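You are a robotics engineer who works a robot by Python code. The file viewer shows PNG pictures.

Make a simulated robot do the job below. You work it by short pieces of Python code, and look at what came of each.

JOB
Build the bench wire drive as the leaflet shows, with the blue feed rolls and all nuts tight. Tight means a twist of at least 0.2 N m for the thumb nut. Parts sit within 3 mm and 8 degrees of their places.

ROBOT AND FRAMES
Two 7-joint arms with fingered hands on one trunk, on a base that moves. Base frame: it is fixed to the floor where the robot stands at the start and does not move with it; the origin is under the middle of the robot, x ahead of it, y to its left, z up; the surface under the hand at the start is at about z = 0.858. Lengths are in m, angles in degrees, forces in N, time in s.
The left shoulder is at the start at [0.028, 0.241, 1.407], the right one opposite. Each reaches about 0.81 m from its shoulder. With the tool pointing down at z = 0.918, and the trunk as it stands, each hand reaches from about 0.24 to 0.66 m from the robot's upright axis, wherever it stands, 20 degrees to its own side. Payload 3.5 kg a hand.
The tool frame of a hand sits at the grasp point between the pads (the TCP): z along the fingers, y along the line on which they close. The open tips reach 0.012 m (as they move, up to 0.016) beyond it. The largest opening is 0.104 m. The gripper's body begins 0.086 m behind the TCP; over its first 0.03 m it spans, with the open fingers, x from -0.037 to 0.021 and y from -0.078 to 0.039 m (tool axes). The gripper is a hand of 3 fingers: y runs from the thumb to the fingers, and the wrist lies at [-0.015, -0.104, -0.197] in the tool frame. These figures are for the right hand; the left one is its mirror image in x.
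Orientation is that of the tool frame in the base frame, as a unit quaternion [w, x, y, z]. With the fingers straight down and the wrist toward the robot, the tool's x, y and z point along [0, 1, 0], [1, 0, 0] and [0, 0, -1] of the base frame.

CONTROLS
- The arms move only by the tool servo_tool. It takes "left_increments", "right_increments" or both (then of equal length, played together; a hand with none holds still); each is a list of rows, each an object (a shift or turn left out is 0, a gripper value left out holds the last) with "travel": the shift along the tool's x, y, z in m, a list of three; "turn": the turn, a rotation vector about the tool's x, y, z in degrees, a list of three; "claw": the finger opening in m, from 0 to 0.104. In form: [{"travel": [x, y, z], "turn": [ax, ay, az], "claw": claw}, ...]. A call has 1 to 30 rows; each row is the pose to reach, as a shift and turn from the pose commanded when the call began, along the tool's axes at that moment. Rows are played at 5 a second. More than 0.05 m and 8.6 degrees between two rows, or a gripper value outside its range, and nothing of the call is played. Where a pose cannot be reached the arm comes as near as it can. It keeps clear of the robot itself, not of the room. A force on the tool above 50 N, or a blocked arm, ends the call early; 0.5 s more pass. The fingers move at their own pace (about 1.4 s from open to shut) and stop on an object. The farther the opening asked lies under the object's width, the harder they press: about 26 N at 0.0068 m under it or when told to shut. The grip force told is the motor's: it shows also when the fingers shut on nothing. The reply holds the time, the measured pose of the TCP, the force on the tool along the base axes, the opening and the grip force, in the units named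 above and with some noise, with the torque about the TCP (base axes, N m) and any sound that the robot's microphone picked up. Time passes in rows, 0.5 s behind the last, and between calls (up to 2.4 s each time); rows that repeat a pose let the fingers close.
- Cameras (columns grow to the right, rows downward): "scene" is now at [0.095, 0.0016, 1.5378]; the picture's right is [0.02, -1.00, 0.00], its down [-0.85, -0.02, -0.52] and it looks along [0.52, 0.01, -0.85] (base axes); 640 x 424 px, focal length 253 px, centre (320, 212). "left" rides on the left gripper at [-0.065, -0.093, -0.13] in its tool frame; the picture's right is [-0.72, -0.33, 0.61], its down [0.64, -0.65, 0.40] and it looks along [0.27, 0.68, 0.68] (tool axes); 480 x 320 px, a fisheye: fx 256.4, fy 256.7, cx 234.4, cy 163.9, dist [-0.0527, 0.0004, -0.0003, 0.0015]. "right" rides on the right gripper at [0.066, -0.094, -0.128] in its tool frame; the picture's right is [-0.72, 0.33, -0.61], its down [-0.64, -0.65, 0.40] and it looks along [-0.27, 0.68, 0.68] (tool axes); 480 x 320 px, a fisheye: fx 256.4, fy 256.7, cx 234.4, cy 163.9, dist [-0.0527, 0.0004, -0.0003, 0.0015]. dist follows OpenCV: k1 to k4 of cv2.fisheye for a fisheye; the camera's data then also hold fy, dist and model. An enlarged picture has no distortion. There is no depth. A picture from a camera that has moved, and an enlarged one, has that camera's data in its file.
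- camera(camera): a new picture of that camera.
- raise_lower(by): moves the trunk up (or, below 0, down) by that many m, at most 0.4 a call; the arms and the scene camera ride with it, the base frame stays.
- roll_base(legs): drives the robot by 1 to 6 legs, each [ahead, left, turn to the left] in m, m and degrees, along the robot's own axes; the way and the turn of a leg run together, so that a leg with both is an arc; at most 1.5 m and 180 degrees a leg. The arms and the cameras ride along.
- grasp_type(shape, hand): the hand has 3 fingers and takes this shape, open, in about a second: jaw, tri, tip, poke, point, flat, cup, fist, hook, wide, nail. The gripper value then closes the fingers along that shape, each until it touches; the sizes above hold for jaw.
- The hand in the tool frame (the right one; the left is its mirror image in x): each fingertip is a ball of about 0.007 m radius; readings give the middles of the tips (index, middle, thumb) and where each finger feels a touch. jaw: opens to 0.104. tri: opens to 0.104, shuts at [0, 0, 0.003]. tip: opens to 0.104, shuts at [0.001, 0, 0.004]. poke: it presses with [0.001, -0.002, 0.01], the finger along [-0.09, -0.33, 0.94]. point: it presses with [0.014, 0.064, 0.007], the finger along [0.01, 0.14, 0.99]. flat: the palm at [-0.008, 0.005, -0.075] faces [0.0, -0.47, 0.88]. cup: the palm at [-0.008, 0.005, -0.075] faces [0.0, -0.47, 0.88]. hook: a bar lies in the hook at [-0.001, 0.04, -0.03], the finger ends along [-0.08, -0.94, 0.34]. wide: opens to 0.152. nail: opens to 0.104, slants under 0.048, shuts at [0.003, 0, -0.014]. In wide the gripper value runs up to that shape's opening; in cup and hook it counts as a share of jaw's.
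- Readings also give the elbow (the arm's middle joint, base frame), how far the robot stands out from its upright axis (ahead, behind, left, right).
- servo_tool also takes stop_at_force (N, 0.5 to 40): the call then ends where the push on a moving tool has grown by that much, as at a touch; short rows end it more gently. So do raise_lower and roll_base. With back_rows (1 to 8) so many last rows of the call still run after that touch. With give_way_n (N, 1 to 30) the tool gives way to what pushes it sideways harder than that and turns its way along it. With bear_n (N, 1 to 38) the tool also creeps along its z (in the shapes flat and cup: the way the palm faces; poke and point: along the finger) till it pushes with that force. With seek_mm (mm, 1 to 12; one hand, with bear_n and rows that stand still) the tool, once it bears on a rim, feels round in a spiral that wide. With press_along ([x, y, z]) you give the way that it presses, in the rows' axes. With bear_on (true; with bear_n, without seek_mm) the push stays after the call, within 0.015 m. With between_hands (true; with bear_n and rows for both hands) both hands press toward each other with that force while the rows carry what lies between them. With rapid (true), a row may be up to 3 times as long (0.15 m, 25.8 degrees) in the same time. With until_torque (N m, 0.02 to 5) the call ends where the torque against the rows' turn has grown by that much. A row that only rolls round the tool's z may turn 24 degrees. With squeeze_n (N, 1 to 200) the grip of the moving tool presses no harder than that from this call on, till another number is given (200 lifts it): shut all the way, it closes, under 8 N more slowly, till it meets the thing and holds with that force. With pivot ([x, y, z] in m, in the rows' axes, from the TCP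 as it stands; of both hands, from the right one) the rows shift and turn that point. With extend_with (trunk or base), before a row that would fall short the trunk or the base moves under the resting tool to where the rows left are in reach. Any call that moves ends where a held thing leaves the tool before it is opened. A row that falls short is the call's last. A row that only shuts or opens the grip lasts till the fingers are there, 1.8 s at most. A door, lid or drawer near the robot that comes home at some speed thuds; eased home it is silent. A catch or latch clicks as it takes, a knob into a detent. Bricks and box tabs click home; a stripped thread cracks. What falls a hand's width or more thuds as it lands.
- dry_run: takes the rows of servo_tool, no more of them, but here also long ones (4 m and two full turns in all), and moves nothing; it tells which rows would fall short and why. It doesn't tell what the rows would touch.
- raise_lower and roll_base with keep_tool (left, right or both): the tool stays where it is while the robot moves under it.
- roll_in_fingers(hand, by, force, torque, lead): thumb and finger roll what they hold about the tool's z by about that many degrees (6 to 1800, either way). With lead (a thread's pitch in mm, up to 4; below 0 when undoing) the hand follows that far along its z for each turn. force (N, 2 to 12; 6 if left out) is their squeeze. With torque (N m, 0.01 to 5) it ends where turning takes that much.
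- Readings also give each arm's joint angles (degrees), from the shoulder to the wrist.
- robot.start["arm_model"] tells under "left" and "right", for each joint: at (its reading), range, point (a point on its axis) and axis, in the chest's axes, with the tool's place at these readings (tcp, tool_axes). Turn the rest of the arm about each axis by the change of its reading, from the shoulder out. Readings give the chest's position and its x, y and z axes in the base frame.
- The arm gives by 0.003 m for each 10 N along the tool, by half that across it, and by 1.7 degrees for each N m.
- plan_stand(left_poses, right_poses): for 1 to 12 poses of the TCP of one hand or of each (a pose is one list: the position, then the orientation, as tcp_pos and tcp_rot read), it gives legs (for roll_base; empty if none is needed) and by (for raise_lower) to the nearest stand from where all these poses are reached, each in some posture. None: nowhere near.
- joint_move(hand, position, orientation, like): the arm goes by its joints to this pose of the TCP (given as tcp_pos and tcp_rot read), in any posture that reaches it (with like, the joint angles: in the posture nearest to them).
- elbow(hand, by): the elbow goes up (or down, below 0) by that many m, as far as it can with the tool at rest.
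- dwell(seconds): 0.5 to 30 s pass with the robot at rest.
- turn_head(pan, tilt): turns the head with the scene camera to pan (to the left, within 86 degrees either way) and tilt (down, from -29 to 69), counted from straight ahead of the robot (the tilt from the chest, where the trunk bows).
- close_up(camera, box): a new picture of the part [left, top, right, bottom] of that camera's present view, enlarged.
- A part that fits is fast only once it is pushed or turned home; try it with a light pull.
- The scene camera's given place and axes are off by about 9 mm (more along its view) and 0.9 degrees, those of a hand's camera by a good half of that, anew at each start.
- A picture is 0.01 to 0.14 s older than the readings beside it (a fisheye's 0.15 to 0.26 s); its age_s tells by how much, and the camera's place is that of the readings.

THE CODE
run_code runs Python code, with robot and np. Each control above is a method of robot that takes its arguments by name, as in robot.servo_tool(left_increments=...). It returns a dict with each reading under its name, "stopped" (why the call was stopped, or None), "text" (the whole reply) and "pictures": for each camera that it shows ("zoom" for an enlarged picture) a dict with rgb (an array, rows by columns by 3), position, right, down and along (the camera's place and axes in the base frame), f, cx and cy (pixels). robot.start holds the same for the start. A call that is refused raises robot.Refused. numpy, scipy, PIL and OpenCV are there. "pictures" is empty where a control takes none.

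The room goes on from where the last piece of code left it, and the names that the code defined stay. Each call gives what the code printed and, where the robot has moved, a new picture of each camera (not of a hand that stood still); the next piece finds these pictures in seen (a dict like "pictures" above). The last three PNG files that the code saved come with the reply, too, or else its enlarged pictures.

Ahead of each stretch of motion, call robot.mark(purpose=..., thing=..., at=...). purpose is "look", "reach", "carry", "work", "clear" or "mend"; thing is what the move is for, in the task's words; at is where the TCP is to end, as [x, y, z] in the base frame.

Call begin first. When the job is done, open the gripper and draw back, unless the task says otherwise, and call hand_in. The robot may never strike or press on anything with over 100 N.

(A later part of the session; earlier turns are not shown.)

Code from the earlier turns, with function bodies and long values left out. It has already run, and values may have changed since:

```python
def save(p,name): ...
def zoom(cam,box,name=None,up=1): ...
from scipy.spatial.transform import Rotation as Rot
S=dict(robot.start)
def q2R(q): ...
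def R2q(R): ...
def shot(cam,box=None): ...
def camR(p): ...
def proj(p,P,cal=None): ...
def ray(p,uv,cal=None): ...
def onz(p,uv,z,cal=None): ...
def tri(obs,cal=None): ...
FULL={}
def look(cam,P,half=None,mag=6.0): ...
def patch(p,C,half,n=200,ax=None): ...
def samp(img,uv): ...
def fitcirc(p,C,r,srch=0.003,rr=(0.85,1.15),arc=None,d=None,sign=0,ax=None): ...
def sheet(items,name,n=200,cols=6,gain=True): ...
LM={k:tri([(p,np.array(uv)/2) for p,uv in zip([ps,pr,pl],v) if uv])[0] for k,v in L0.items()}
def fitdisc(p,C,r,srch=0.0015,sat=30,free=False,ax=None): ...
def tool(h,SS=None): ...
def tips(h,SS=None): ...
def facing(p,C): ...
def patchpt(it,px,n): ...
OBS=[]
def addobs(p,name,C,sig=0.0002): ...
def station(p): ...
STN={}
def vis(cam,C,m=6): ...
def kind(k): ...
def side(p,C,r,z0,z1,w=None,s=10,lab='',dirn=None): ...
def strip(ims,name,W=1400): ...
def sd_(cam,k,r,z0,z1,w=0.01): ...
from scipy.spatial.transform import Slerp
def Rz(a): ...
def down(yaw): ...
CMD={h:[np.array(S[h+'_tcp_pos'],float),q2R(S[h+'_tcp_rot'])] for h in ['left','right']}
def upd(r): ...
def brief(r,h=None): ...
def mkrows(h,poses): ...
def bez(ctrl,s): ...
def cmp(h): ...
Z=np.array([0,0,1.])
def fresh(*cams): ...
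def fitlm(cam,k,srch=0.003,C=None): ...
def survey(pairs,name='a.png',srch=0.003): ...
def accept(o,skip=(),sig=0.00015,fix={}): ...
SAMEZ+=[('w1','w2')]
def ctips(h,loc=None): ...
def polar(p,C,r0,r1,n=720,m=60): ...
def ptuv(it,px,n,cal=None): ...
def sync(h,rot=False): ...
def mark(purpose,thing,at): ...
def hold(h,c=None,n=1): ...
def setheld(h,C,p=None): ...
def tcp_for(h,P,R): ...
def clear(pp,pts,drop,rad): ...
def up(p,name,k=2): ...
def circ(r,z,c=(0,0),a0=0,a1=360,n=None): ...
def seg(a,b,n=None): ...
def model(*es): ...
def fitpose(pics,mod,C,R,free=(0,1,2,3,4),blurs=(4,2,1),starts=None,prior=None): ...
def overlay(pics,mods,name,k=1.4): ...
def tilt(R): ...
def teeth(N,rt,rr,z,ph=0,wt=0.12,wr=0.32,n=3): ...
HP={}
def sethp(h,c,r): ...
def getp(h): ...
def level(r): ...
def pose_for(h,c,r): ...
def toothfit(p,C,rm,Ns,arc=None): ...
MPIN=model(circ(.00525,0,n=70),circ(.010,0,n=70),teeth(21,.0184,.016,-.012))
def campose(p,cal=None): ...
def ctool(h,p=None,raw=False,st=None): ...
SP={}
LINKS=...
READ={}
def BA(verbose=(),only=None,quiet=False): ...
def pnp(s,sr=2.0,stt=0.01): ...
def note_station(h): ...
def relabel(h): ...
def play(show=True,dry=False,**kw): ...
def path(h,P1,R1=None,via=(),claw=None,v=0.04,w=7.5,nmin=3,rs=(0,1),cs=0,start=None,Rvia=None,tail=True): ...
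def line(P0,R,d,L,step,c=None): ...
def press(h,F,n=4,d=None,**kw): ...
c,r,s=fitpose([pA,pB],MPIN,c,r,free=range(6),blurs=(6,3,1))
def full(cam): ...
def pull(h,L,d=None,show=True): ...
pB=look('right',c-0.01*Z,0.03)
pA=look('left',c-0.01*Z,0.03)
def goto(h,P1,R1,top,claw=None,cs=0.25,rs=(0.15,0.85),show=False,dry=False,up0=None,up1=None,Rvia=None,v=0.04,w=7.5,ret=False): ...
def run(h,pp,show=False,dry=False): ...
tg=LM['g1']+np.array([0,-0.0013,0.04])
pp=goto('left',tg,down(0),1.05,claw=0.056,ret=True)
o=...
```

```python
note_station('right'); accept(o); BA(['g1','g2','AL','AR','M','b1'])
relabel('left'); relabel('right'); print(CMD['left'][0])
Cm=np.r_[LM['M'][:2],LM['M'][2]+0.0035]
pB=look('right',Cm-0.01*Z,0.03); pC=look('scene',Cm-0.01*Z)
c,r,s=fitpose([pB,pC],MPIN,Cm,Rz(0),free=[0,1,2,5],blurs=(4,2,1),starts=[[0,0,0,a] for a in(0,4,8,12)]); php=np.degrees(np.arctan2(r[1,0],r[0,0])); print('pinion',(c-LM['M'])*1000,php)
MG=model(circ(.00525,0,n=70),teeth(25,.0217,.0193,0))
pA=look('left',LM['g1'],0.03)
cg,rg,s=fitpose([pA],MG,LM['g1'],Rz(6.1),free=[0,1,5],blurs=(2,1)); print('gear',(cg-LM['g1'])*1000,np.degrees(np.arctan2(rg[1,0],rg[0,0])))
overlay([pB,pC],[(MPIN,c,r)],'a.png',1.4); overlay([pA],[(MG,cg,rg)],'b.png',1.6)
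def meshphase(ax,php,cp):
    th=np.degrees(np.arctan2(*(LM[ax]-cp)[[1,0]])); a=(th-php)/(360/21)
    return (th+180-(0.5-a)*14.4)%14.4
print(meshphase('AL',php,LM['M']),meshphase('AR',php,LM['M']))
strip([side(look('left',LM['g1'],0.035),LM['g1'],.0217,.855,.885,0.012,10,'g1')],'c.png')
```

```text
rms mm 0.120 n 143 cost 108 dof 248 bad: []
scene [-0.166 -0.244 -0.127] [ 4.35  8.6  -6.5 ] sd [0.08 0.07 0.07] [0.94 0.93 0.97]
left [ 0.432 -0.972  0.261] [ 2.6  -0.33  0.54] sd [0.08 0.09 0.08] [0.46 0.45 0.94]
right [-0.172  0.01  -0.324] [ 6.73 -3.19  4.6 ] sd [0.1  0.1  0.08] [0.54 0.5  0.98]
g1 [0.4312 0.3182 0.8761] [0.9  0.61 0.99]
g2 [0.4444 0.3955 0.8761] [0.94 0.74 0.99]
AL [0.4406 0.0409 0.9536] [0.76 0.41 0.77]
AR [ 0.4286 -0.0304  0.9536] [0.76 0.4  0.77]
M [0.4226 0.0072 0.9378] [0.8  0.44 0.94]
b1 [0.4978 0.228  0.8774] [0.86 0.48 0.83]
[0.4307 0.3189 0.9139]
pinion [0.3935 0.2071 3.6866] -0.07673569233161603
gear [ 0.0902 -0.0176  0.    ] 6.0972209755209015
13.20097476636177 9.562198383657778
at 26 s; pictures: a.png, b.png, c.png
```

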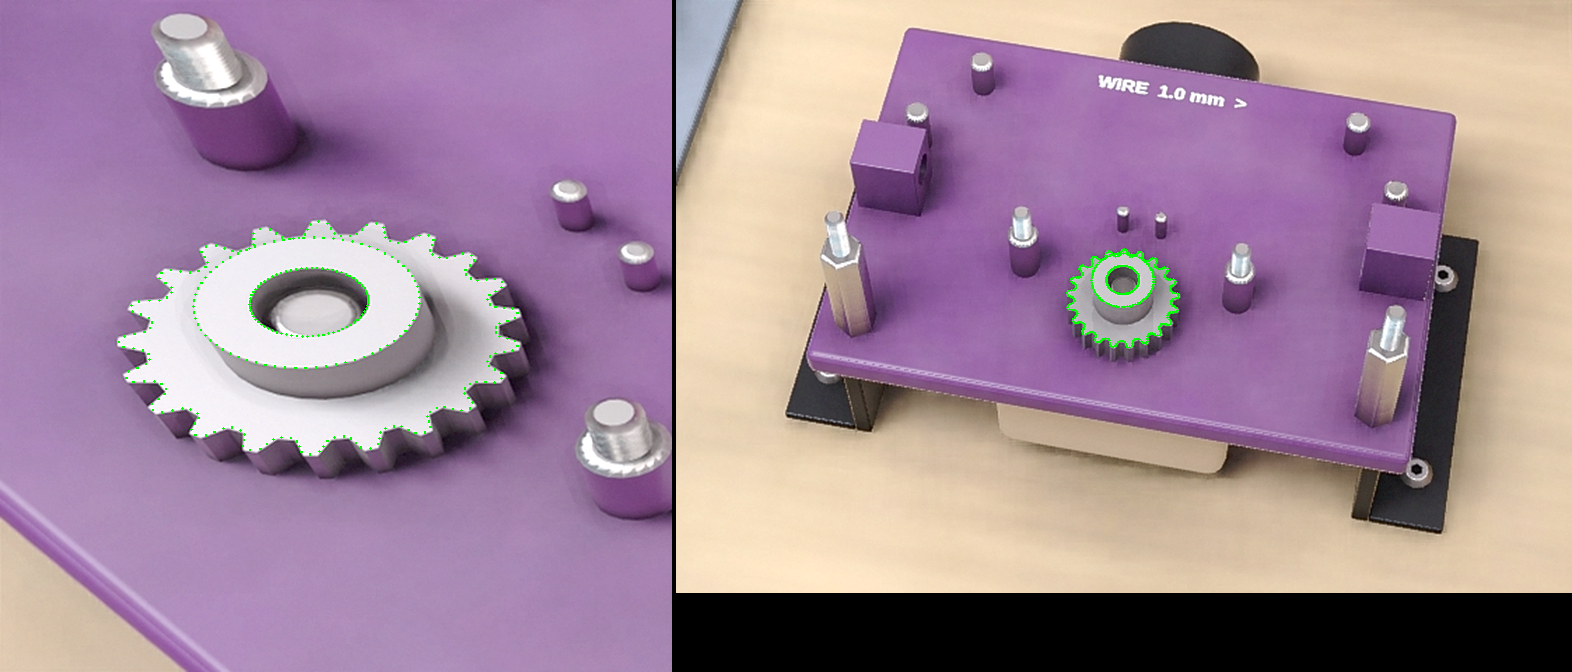

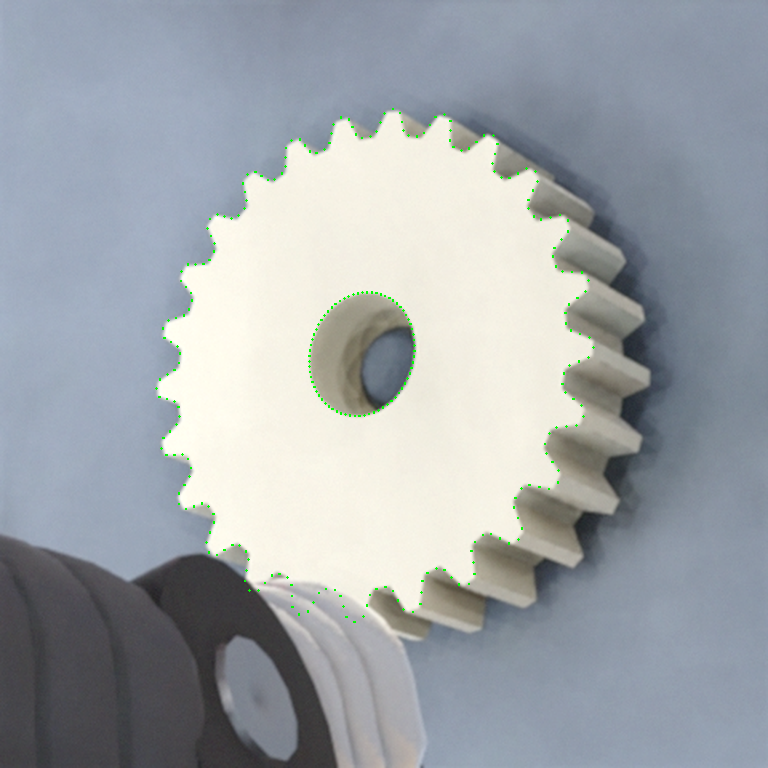

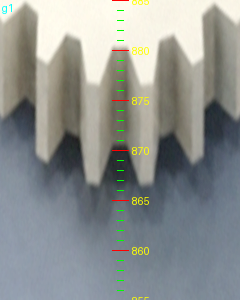

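```python
def grip(h,P,R,sq,claw=None,via=None,thing='',n=2):
    mark('reach',thing,P)
    pp=path(h,P,R,via=[P+0.02*Z] if via is None else via,claw=claw,v=0.025,nmin=4,rs=(0,0.6))
    r=play(**{h:pp},show=False)
    if r['stopped'] or abs(S[h+'_force'][2])>3: print('CHECK',r['stopped'],S[h+'_force']); return r
    return play(**{h:hold(h,0.0,n)},squeeze_n=sq)
Rg=down(0); tg=LM['g1']-Rg@np.array([0.0015,0,0.0005])
grip('left',tg,Rg,8,thing='gear')
note_station('left'); pA=look('left',LM['g1'],0.03)
cg,rg,s=fitpose([pA],MG,LM['g1'],Rz(6.1),free=[0,1,3,4,5],blurs=(6,3,1)); print('gear',(cg-LM['g1'])*1000,tilt(rg),np.degrees(np.arctan2(rg[1,0],rg[0,0])),s)
overlay([pA],[(MG,cg,rg)],'b.png',1.6)
o=survey({'left':['b1','r1','w1']},'a.png')
```

```text
clock: 28.3
   left_tcp_pos: [0.4311, 0.3147, 0.8765]
   left_tcp_rot: [-0.004, 0.709, 0.706, -0.002]
   left_force: [1.1, -0.1, 0.0]
   left_mean force: [0.55, 0.14, -0.09]
   left_wrist_torque: [-0.01, 0.0, -0.01]
   left_opening: 0.0327
   left_finger_force: 5.5
   left_shape: jaw
   left_fingertips: [[-0.0053, 0.024, 0.0036], [0.0113, 0.0229, 0.004], [0.0001, -0.0247, 0.0031]]
   left_touch: [[-0.0038, 0.0194, 0.0044], [0.0094, 0.0188, 0.0035], [0.0016, -0.019, 0.0034]]
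   left_joint angles: [6.6, 37.7, -29.0, 88.3, 17.4, -43.4, 31.8]
   left joints allow a turn about the tool's z of: [30.0, -140.0]
gear [-0.0416 -0.3594  0.    ] (np.float64(0.17), np.float64(-0.99)) 7.706167872030148 2.946374963571052
at 28 s; pictures: scene, left, b.png, a.png
```

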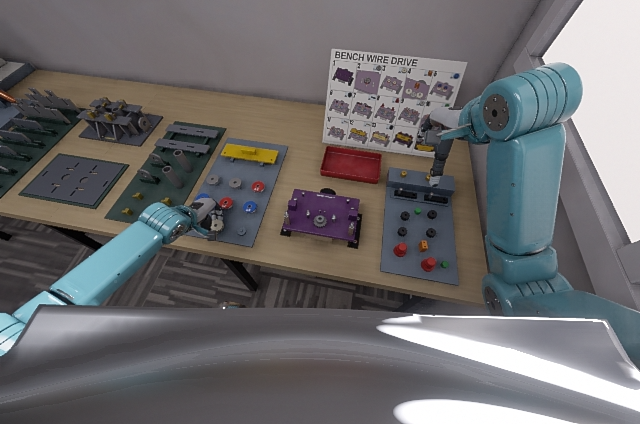

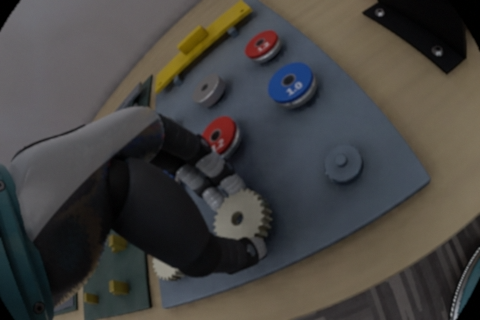

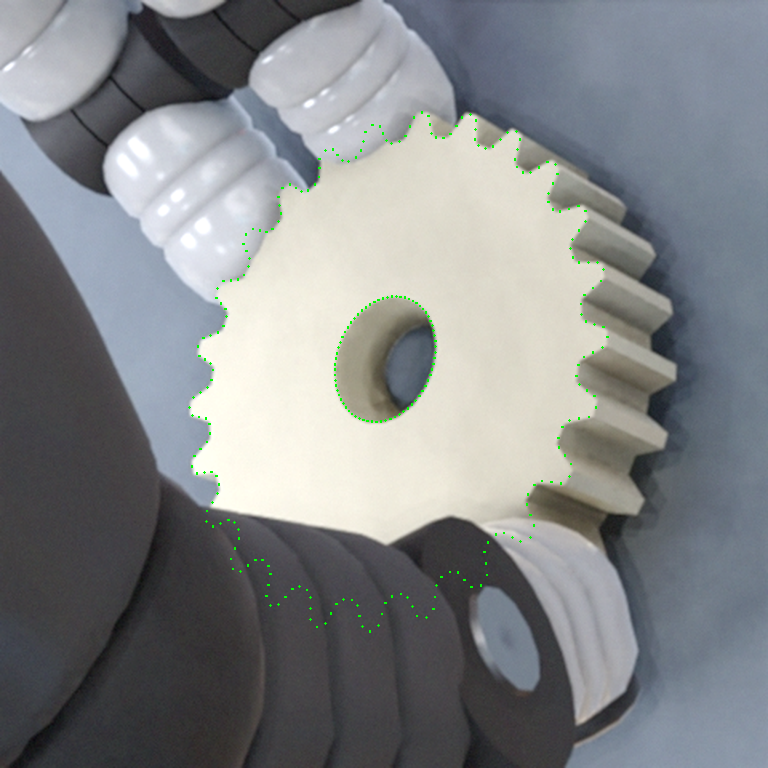

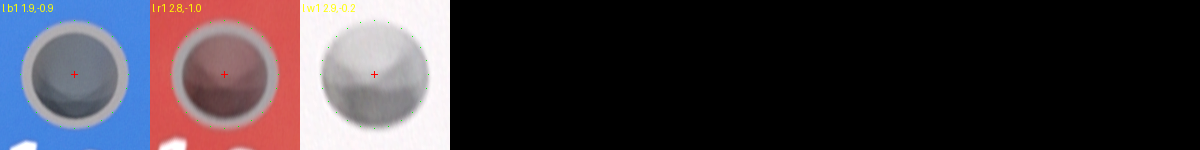

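```python
sethp('left',cg,rg)
def yawof(r): return np.degrees(np.arctan2(r[1,0],r[0,0]))
P1,R1=pose_for('left',LM['AL']+0.014*Z,Rz(meshphase('AL',php,LM['M'])-14.4))
pp=goto('left',P1,R1,1.05,ret=True); clear(pp,['SL'],0.012,0.04)
mark('carry','gear',P1-0.035*Z); run('left',pp)
def localize(pairs,name='b.png',skip=(),srch=0.0035,thr=0.0006):
    for h in pairs:
        if h=='scene': full(h)
        else: note_station(h)
    o=survey(pairs,name,srch); accept(o,skip=skip); sts=[station(FULL[h]) for h in pairs]
    for k in range(6):
        BA(only=sts); worst=None
        for i,ob in enumerate(OBS):
            if station(ob['p']) in sts and not ob['name'].startswith('tip'):
                t,d=ray(ob['p'],ob['uv']); v=LM[ob['name']]-t; e=np.linalg.norm(v-d*(v@d))
                if e>thr and (worst is None or e>worst[0]): worst=(e,i)
        if worst is None: break
        ob=OBS.pop(worst[1]); print('drop',ob['p']['cam'],ob['name'],round(worst[0]*1000,2))
    for h in pairs:
        if h!='scene':
            t,R=ctool(h); print(h,'est-cmd',((t-CMD[h][0])*1000).round(2),np.degrees(Rot.from_matrix(R@CMD[h][1].T).as_rotvec()).round(2),'stn rot',np.degrees(STN[station(FULL[h])][:3]).round(2))
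    return o
LM['pin9']=c; 
o=localize({'left':['AR','SR','RR','PR','pin9','n1'],'right':['AR','SR','RR','PR','n1']},skip=['l pin9'])
```

```text
in hand [1.85 0.03 1.94] tilt (np.float64(-0.18), np.float64(-0.8))
clear SL 28.4
left 18 rows t 32.1 [0.4392, 0.0373, 0.968] F [-0.3, 0.1, -0.2] open 0.0324 5.7 []
rms mm 0.135 n 153 cost 278 dof 295 bad: []
drop left PR 0.62
rms mm 0.128 n 152 cost 274 dof 293 bad: []
left est-cmd [-1.21 -2.18  0.81] [ 0.17  0.4  -0.3 ] stn rot [0.07 0.01 0.11]
right est-cmd [-0.06  0.19 -0.08] [-0.02 -0.02 -0.01] stn rot [-0.06 -0.05 -0.03]
at 32 s; pictures: scene, left, b.png
```

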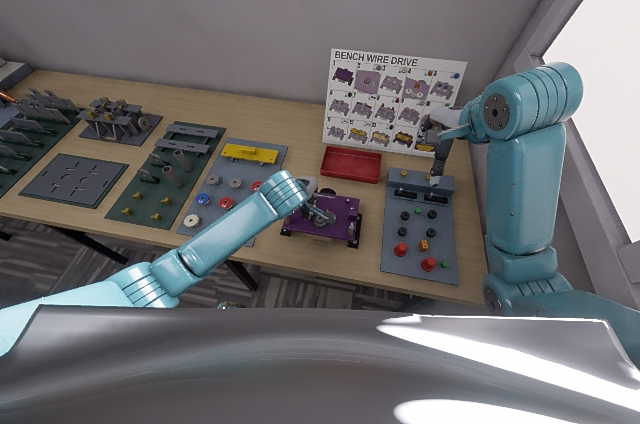

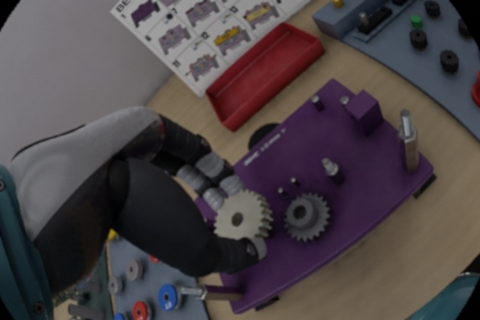

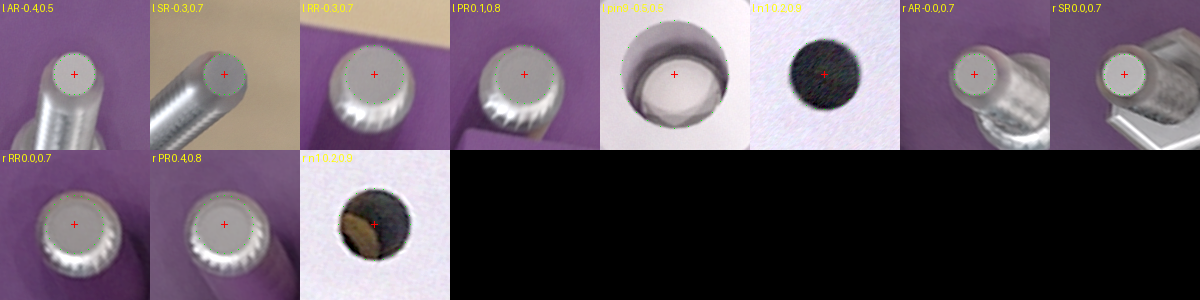

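```python
def station(p): return (p['cam'],)+tuple(np.round(p['position'],4))+tuple(np.round(p['along'],4))+((p['t'],) if 't' in p else ())
_shot=shot
def shot(cam,box=None):
    p=_shot(cam,box); p['t']=S['clock']; return p
del LINKS[4:]
def note_station(h):
    p=full(h); s=station(p)
    if not any(k[0]==h and np.linalg.norm(np.array(k[1:4])-np.array(s[1:4]))<0.001 for k in list(READ)[-6:]): READ[s]=np.array(S[h+'_tcp_pos'])
    return s
# drop this stop's observations and take them anew under time-stamped stations
OBS[:]=OBS[:143]
PINFIX={'RL','RR','PL','PR'}
def fitpin(p,C,srch):
    # 8 mm pins: flat top, then refine with a lower threshold
    C2,r,s=fitdisc(p,C,0.0028,srch=srch,sat=18); return fitdisc(p,C2,0.0028,srch=0.0004,sat=8)
o=localize({'left':['AR','SR','RR','n1','n3'],'right':['AR','SR','RR','n1']})
relabel('left')
def measure(h,mod,cams,free=range(6),zoff=-0.005,half=0.03,name='a.png',blurs=(6,3,1),starts=None,k=1.4,prior=None):
    c,r=getp(h); ps=[look(cm,c+r@np.array([0,0,zoff]),half) for cm in cams]
    c2,r2,s=fitpose(ps,mod,c,r,free=free,blurs=blurs,starts=starts,prior=prior)
    print('part',c2,'moved in hand',((c2-c)*1000).round(2),'tilt',np.array(tilt(r2)),'yaw %.2f'%yawof(r2),'score %.2f'%s)
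    overlay(ps,[(mod,c2,r2)],name,k); sethp(h,c2,r2); return c2,r2
cg,rg=measure('left',MG,['left','right'])
print('off',((cg-0.01*rg[:,2]-LM['AL'])*1000).round(2))
ps=[look('left',c-0.01*Z,0.03),look('right',c-0.01*Z,0.03)]
c,r,s=fitpose(ps,MPIN,c,r,free=[0,1,2,5],blurs=(3,1)); php=yawof(r); print('pinion',(c-LM['M'])*1000,php,meshphase('AL',php,c))
```

```text
rms mm 0.118 n 152 cost 139 dof 269 bad: []
left est-cmd [-1.05 -2.61  0.21] [ 0.16  0.48 -0.3 ] stn rot [0.03 0.08 0.11]
right est-cmd [-0.31  0.5  -0.07] [-0.07 -0.08 -0.03] stn rot [-0.04  0.02 -0.03]
part [0.4381 0.0382 0.9688] moved in hand [-1.36 -0.1   0.97] tilt [0.81 2.39] yaw -1.75 score 6.70
in hand [ 1.52 -1.31  0.99] tilt (np.float64(-0.27), np.float64(1.77))
off [-2.56 -3.12  5.19]
pinion [0.3607 0.1289 3.7986] -0.10029423465321623 13.938217108629845
at 32 s; pictures: b.png, a.png
```

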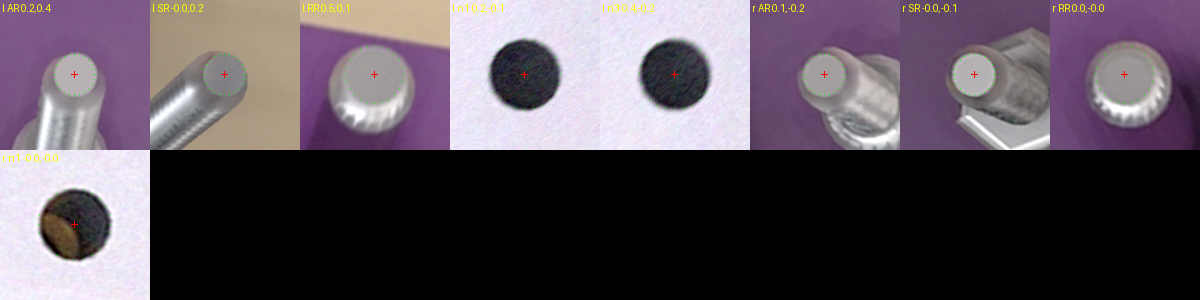

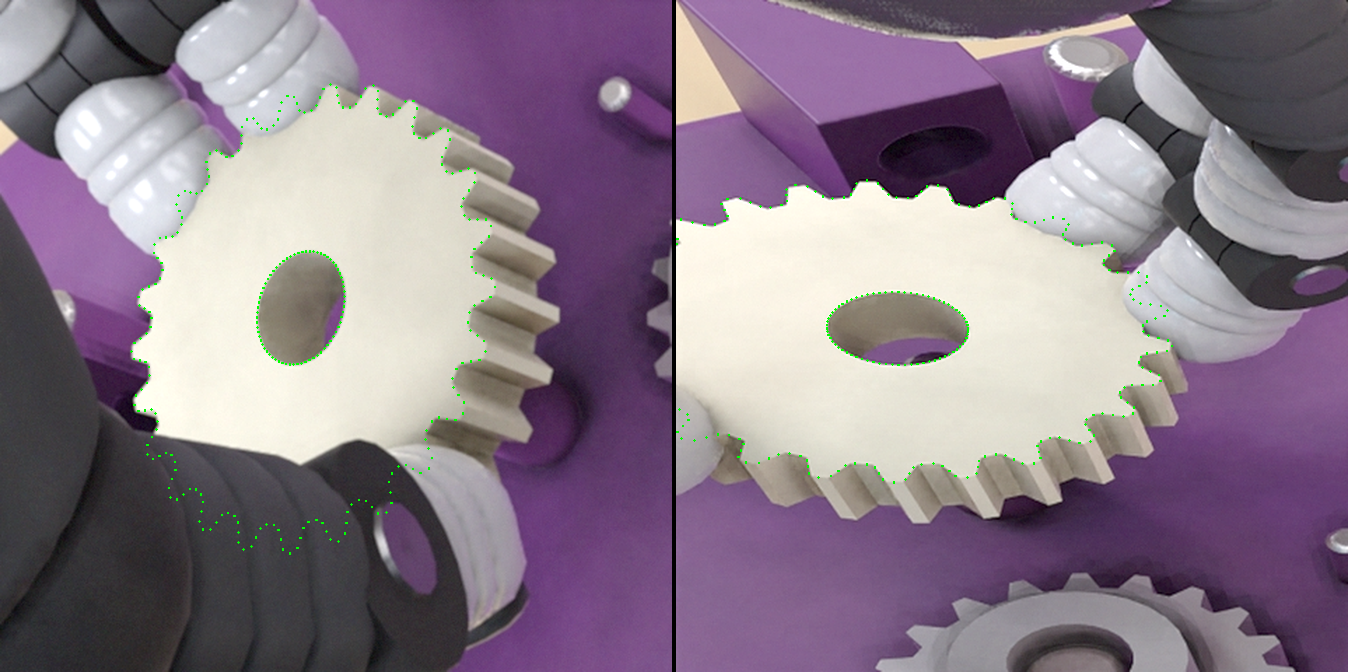

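```python
def insert(h,c_above,r_t,L,F=5,step=0.004,d=None,ncorr=2):
    d=-Z if d is None else np.asarray(d)
    P1,R1=pose_for(h,c_above,r_t); P0,Rs=CMD[h]; sl=Slerp([0,1],Rot.from_matrix(np.array([Rs,R1])))
    rows=[]
    for i in range(1,ncorr+1):
        f=min(1,i/max(1,ncorr-0.5)); ax=d*((P1-P0)@d); rows.append((P0+(P1-P0-ax)*f+ax*i/ncorr,sl(f).as_matrix(),None))
    rows+=line(P1,R1,d,L,step)
    r=play(**{h:rows},stop_at_force=F,show=False)
    full(h); c,rr=getp(h)
    print('t',S['clock'],'tcp',S[h+'_tcp_pos'],'F',S[h+'_force'],'T',S[h+'_wrist_torque'],'part',c,'|',r['stopped'],'of',len(rows),[l for l in r['text'].split('\n') if 'sound' in l or 'click' in l or 'heard' in l])
    return r
ZP=LM['M'][2]-0.0185
mark('carry','gear',np.r_[LM['AL'][:2],ZP+0.011])
insert('left',LM['AL']+0.0115*Z,Rz(-0.8),LM['AL'][2]+0.0015-ZP+0.003)
fresh('right'); cg,rg=getp('left'); print('above plate',(cg[2]-0.01-ZP)*1000)
overlay([look('left',cg,0.04),look('right',cg,0.04)],[(MG,cg,rg)],'a.png')
```

```text
t 35.1 tcp [0.4409, 0.0393, 0.9322] F [0.1, -0.9, 0.3] T [0.04, 0.01, -0.01] part [0.441  0.0408 0.9316] | stopped in row 12 (left hand): the force on the tool changed by as much as was asked; the commanded pose now lies on the row's line, as far along as the tool got of 12 []
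above plate 2.3201090829931825
at 35 s; pictures: scene, left, a.png
```

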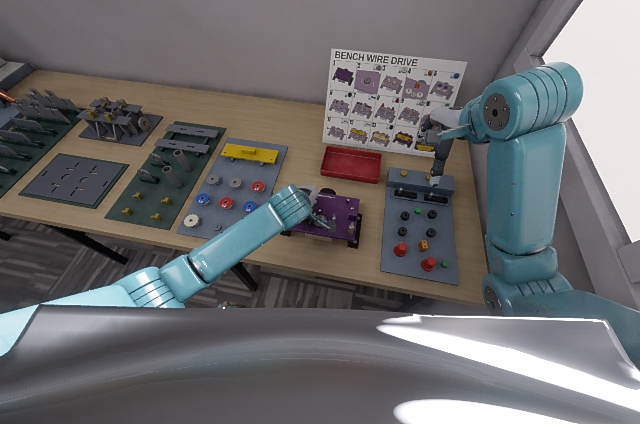

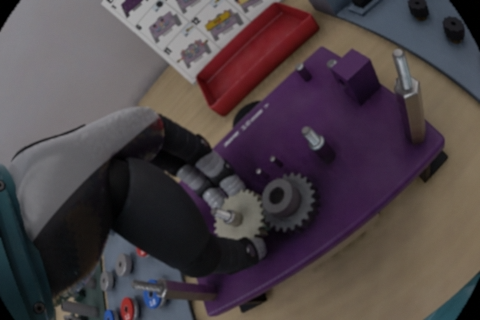

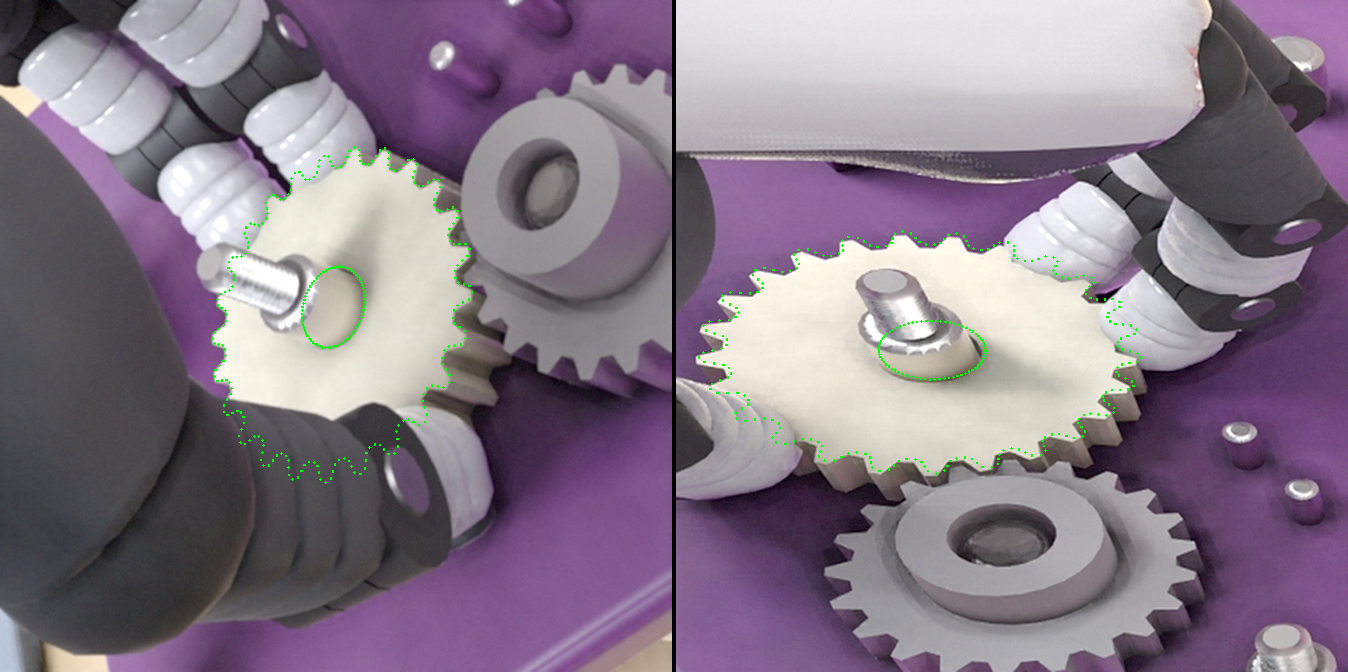

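```python
def release(h,c,thing,dz=0.0007,n=1):
    mark('clear',thing,CMD[h][0]+0.05*Z)
    r=play(**{h:[(CMD[h][0]+dz*Z,CMD[h][1],c)]+([(CMD[h][0]+dz*Z,CMD[h][1],None)]*(n-1))},show=False)
    print('released',S[h+'_tcp_pos'],S[h+'_force'],S[h+'_opening'],r['stopped'])
    t,R=tool(h); full(h); t2,R2=ctool(h); CMD[h]=[(t+t2)/2,R2]
release('left',0.048,'gear',n=2)
Rg=down(0); tg=LM['g2']-Rg@np.array([0.0015,0,0.0005])
pp=goto('left',tg,Rg,1.05,claw=0.058,ret=True,up1=1.0); clear(pp,['SL'],0.012,0.04)
mark('reach','gear',tg); run('left',pp)
fresh('right','scene')
o=localize({'left':['g2','b1','r2','r1','b2','w1','w2']})
relabel('left'); print((CMD['left'][0]-tg)*1000)
Cg=np.r_[LM['AL'][:2],ZP+0.010]
ps=[look('right',Cg-0.02*np.array([0,1,0]),0.045),look('scene',Cg)]
cg,rg,s=fitpose(ps,model(teeth(25,.0217,.0193,0)),Cg,Rz(-0.8),free=[0,1,2,5],blurs=(4,2,1)); print('gear',(cg-Cg)*1000,yawof(rg))
c,r,s=fitpose(ps,MPIN,c,r,free=[0,1,2,5],blurs=(4,2,1)); php=yawof(r); print('pinion',(c-LM['M'])*1000,php)
overlay(ps,[(MG,cg,rg),(MPIN,c,r)],'a.png')
```

```text
released [0.4411, 0.0391, 0.933] [-0.4, -0.5, 0.1] 0.0465 None
clear SL 12.6
left 20 rows t 40.7 [0.4426, 0.3955, 0.8761] F [-0.4, 0.4, 0.0] open 0.0559 0.0 []
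rms mm 0.122 n 158 cost 167 dof 284 bad: []
left est-cmd [-1.53  2.74  0.09] [0.26 0.17 0.08] stn rot [-0.01 -0.11 -0.05]
[-1.5266  2.7392  0.0853]
gear [0.0182 0.3892 0.1669] -2.809303819850889
pinion [0.3523 0.2565 3.7892] -0.04908140580702674
at 41 s; pictures: scene, left, b.png, a.png
```

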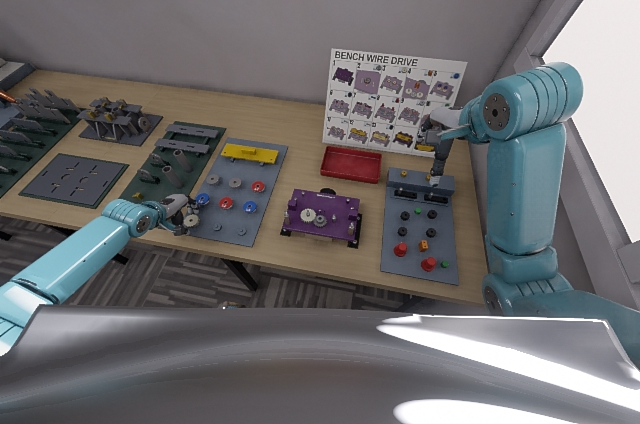

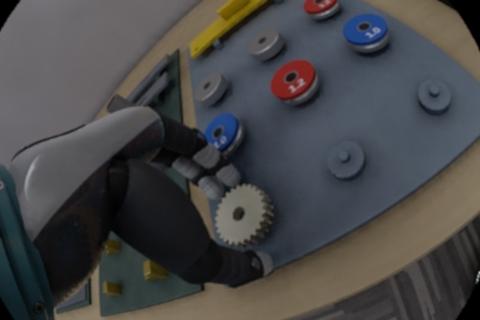

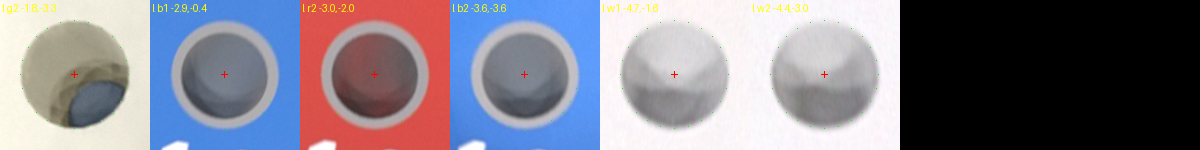

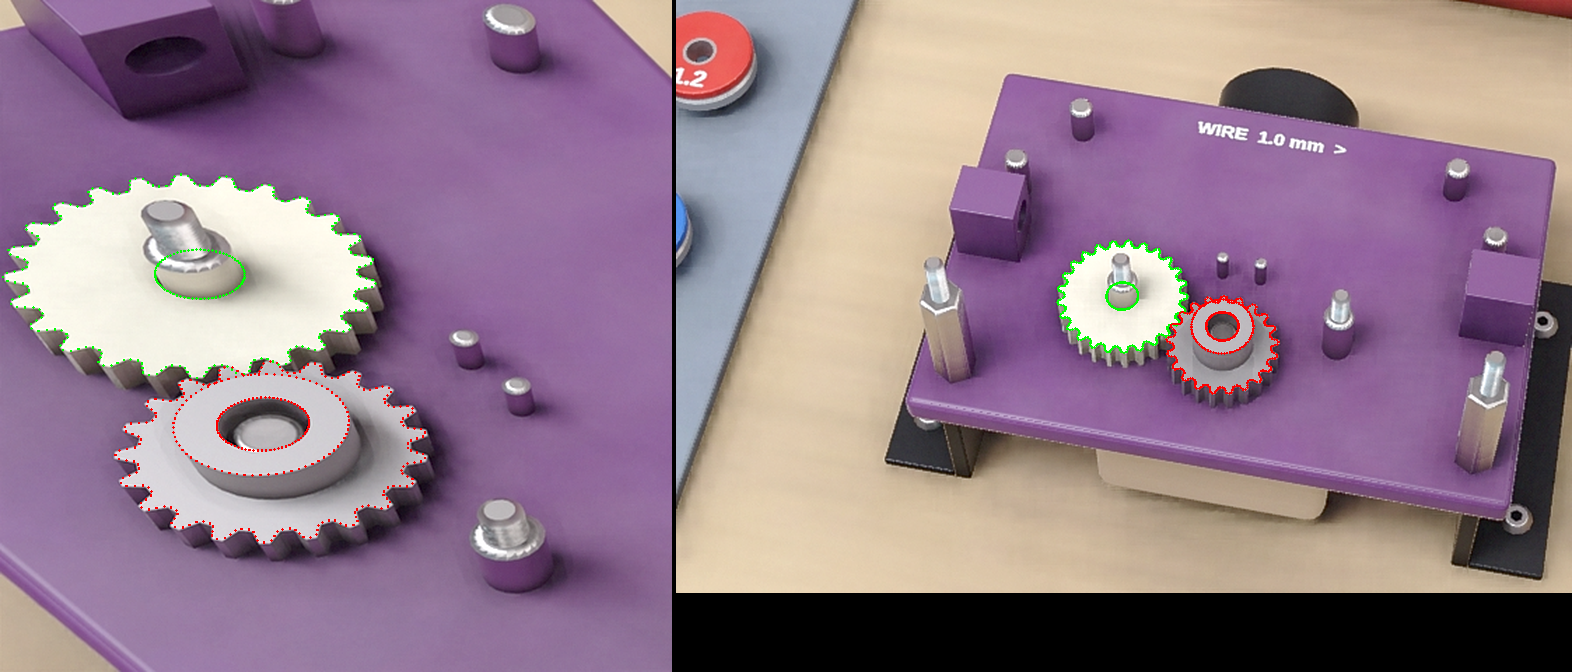

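```python
BA(['g2','b1','b2','w1','w2','AL','AR','M','SL','SR','n1'])
for a,b in SAMEZ[:5]:
    d=LM[a]-LM[b]; print(a,b,np.linalg.norm(d)*1000,np.degrees(np.arctan2(-d[0],d[1])))
for s in READ:
    if s[0]=='left': print(np.degrees(STN[s][:3]).round(2),(STN[s][3:]*1000).round(2),((READ[s]-ctool('left',SP[s])[0])*1000).round(2),READ[s])
pnp(station(FULL['left']))
```

```text
rms mm 0.122 n 158 cost 138 dof 284 bad: []
scene [-0.175 -0.184 -0.161] [ 3.71  8.54 -6.04] sd [0.08 0.06 0.06] [0.86 0.91 0.94]
left [ 0.447 -0.914  0.219] [ 2.41 -0.3   0.69] sd [0.08 0.08 0.07] [0.45 0.43 0.92]
right [-0.201  0.041 -0.362] [ 6.62 -3.34  4.53] sd [0.1  0.1  0.08] [0.53 0.49 0.96]
g2 [0.4442 0.3948 0.8759] [0.89 0.66 0.94]
b1 [0.4977 0.2277 0.8772] [0.81 0.45 0.79]
b2 [0.5241 0.382  0.8772] [0.94 0.58 0.8 ]
w1 [0.5896 0.2916 0.8772] [0.89 0.5  0.83]
w2 [0.6018 0.3692 0.8772] [1.01 0.59 0.83]
AL [0.4405 0.0408 0.9535] [0.75 0.4  0.75]
AR [ 0.4286 -0.0304  0.9535] [0.74 0.38 0.75]
M [0.4226 0.0071 0.9378] [0.79 0.43 0.93]
SL [0.4179 0.0954 0.9858] [0.74 0.41 0.74]
SR [ 0.3893 -0.0747  0.9858] [0.73 0.4  0.74]
n1 [ 0.4252 -0.2345  0.8789] [0.83 0.5  0.88]
RL RR 132.33478395169797 -9.58427176947637
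PL PR 164.59246142109077 -9.673095317471386
AL AR 72.18275876222117 -9.500187335829017
SL SR 172.49795824815487 -9.551286786781011
GL GR 13.01142913099513 -9.368101517563144
[ 0.03  0.02 -0.01] [0.43 0.53 0.53] [-0.83  1.42 -1.15] [0.3637 0.189  1.1456]
[ 0.03  0.06 -0.04] [ 0.   -0.08 -0.08] [-0.5  -0.06 -1.32] [0.4162 0.2368 0.9341]
[ 0.   -0.04 -0.01] [ 0.92  0.26 -0.02] [0.4  0.51 0.3 ] [0.4199 0.2409 0.8874]
[ 0.06 -0.   -0.  ] [-0.    0.24  1.35] [ 0.63  1.08 -0.41] [0.4247 0.0082 0.9688]
[-0.12 -0.04  0.04] [ 0.89 -0.53  0.51] [-0.32 -0.26 -0.19] [0.4207 0.006  0.9615]
[ 0.04 -0.01  0.02] [-0.22 -0.14 -0.23] [0.26 0.11 1.32] [0.4227 0.007  0.9419]
[-0.04  0.   -0.02] [0.21 0.29 0.1 ] [ 1.97 -2.06  0.4 ] [0.4326 0.3165 0.914 ]
[ 0.01  0.05 -0.01] [ 0.75 -0.06  0.29] [-0.01 -0.65 -0.83] [0.4311 0.3147 0.8765]
[-0.01  0.01 -0.  ] [0.23 0.23 0.55] [ 0.21  0.13 -0.81] [0.4392 0.0373 0.968 ]
[-0.01 -0.11 -0.06] [-1.96  0.25 -0.55] [-0.25 -0.72 -0.11] [0.4426 0.3955 0.8761]
6 tool dpos [0.23 1.72 1.61] drot [-0.03 -0.08  0.04] {'g2': 0.03, 'b1': 0.04, 'r2': 0.07, 'b2': 0.04, 'w1': 0.02, 'w2': 0.04}
at 41 s; pictures: none, as the robot has not moved
```

```python
relabel('left'); ZP=LM['M'][2]-0.0185
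def close(h,P,R,sq,show=True,pre=None):
    rows=[(P,R,pre)] if (np.linalg.norm(P-CMD[h][0])>0.0008 or pre is not None) else []
    r=play(**{h:rows+[(P,R,0.0),(P,R,None)]},squeeze_n=sq,show=False)
    print('grip',S[h+'_opening'],S[h+'_finger_force'],'F',S[h+'_force'],'tips',S[h+'_fingertips'],'touch',S.get(h+'_touch'),r['stopped']); return r
tg=LM['g2']-Rg@np.array([0.0015,0,0.0005]); print((tg-CMD['left'][0])*1000)
close('left',tg,Rg,8)
full('left'); pA=look('left',LM['g2'],0.03)
HP['left']=(Rg.T@(LM['g2']-tg),Rg.T@Rz(6.0)); c0,r0=getp('left')
cg,rg,s=fitpose([pA],MG,c0,r0,free=[0,1,3,4,5],blurs=(6,3,1)); print('gear',(cg-c0)*1000,tilt(rg),yawof(rg),s); sethp('left',cg,rg)
ph=meshphase('AR',php,LM['M']); print(ph)
P1,R1=pose_for('left',LM['AR']+0.014*Z,Rz(ph-14.4))
pp=goto('left',P1,R1,1.05,ret=True); clear(pp,['SL','AL'],0.012,0.04)
mark('carry','gear',P1-0.035*Z); run('left',pp)
o=localize({'left':['SR','RR','PR','n1','n3','ah1'],'right':['SR','RR','n1','PR']})
relabel('left')
cg,rg=measure('left',MG,['left','right'])
print('off',((cg-0.01*rg[:,2]-LM['AR'])*1000).round(2))
```

```text
[ 1.3132 -2.8822  0.2107]
grip 0.0329 6.1 F [-0.9, -0.4, 0.3] tips [[-0.0056, 0.0234, 0.0041], [0.0105, 0.0245, 0.0041], [-0.0004, -0.0251, 0.0027]] touch [[-0.0041, 0.0189, 0.0031], [0.009, 0.0194, 0.0035], [0.0001, -0.019, 0.0023]] None
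gear [0.5321 1.7139 0.    ] (np.float64(0.11), np.float64(-0.86)) 6.432445661075774 2.8384110170599857
in hand [3.21 0.54 0.49] tilt (np.float64(0.04), np.float64(-1.14))
9.63607923752682
clear SL 40.2
clear AL 63.2
left 23 rows t 47.4 [0.4295, -0.0351, 0.9706] F [0.7, 0.0, -0.7] open 0.0337 5.8 []
rms mm 0.122 n 168 cost 146 dof 307 bad: []
left est-cmd [ 1.84 -2.75  1.62] [-0.27 -0.05  0.43] stn rot [-0.03 -0.    0.  ]
right est-cmd [-0.33  0.48 -0.42] [-0.09 -0.1  -0.05] stn rot [-0.04  0.05 -0.02]
part [ 0.4287 -0.0338  0.9704] moved in hand [-1.72 -0.57  1.27] tilt [0.78 3.32] yaw -5.55 score 6.73
in hand [ 2.3  -1.05 -0.77] tilt (np.float64(0.29), np.float64(2.02))
off [-0.04 -3.9   6.9 ]
at 47 s; pictures: scene, left, b.png, a.png
```

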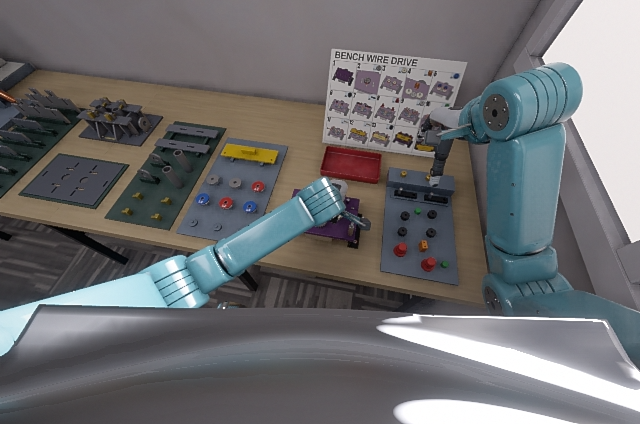

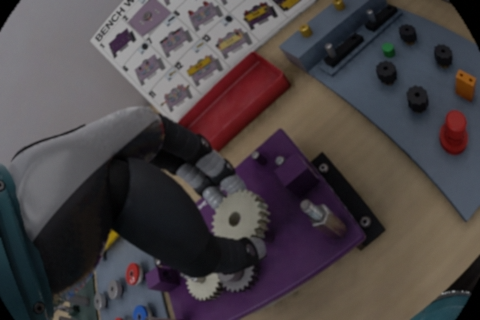

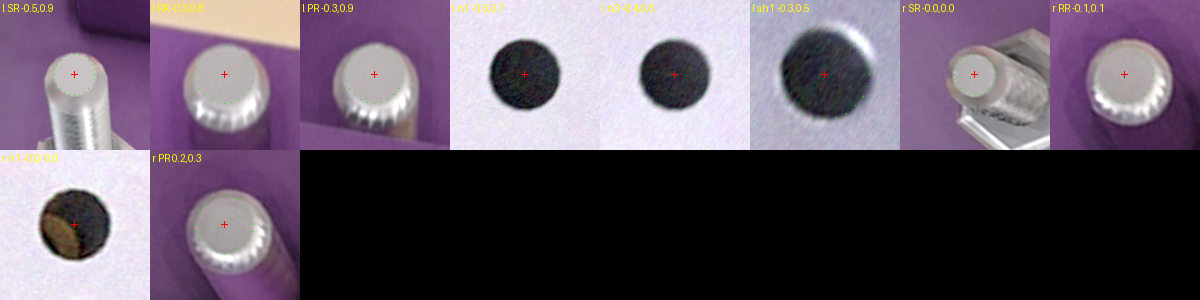

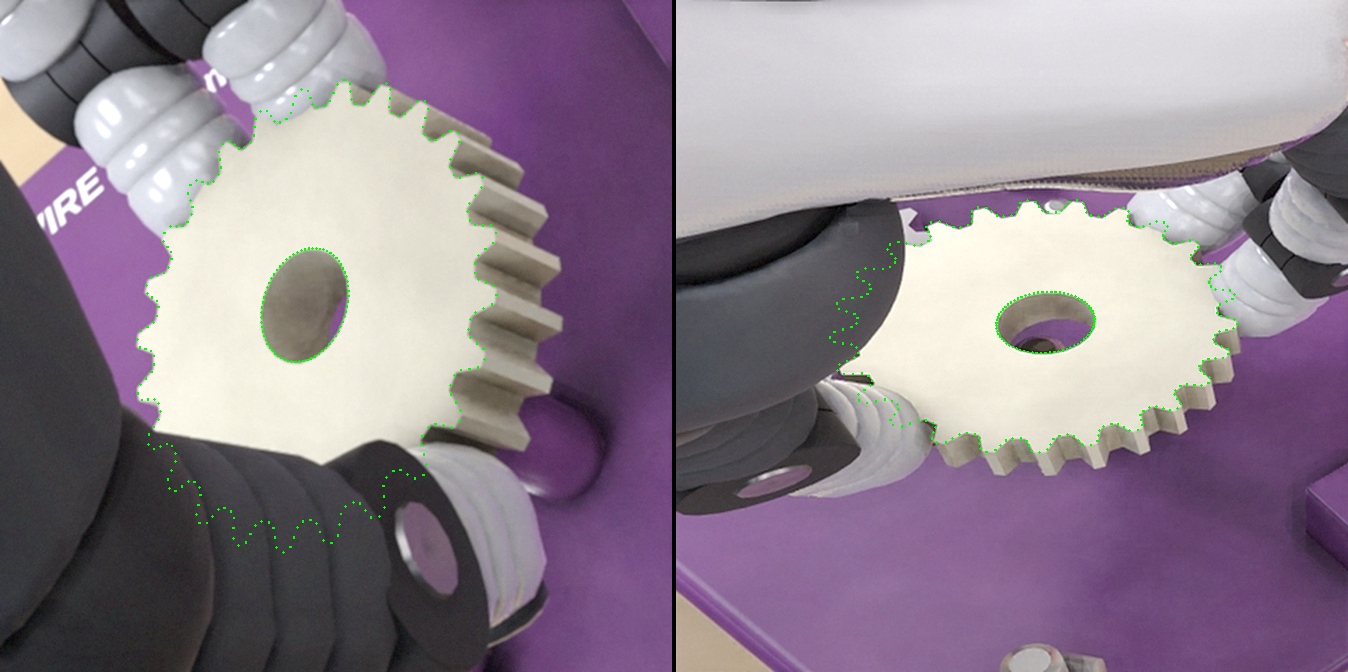

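```python
mark('carry','gear',np.r_[LM['AR'][:2],ZP+0.011])
insert('left',LM['AR']+0.0115*Z,Rz(ph-14.4),LM['AR'][2]+0.0015-ZP+0.003)
fresh('right'); cg,rg=getp('left'); print('above plate',(cg[2]-0.01-ZP)*1000)
overlay([look('left',cg,0.04),look('right',cg,0.04)],[(MG,cg,rg)],'a.png')
```

```text
t 50.4 tcp [0.4279, -0.0314, 0.9329] F [0.6, -2.0, 0.8] T [-0.04, -0.02, 0.0] part [ 0.4275 -0.0291  0.9331] | stopped in row 12 (left hand): the force on the tool changed by as much as was asked; the commanded pose now lies on the row's line, as far along as the tool got of 12 []
above plate 3.7952297699666016
at 50 s; pictures: scene, left, a.png
```

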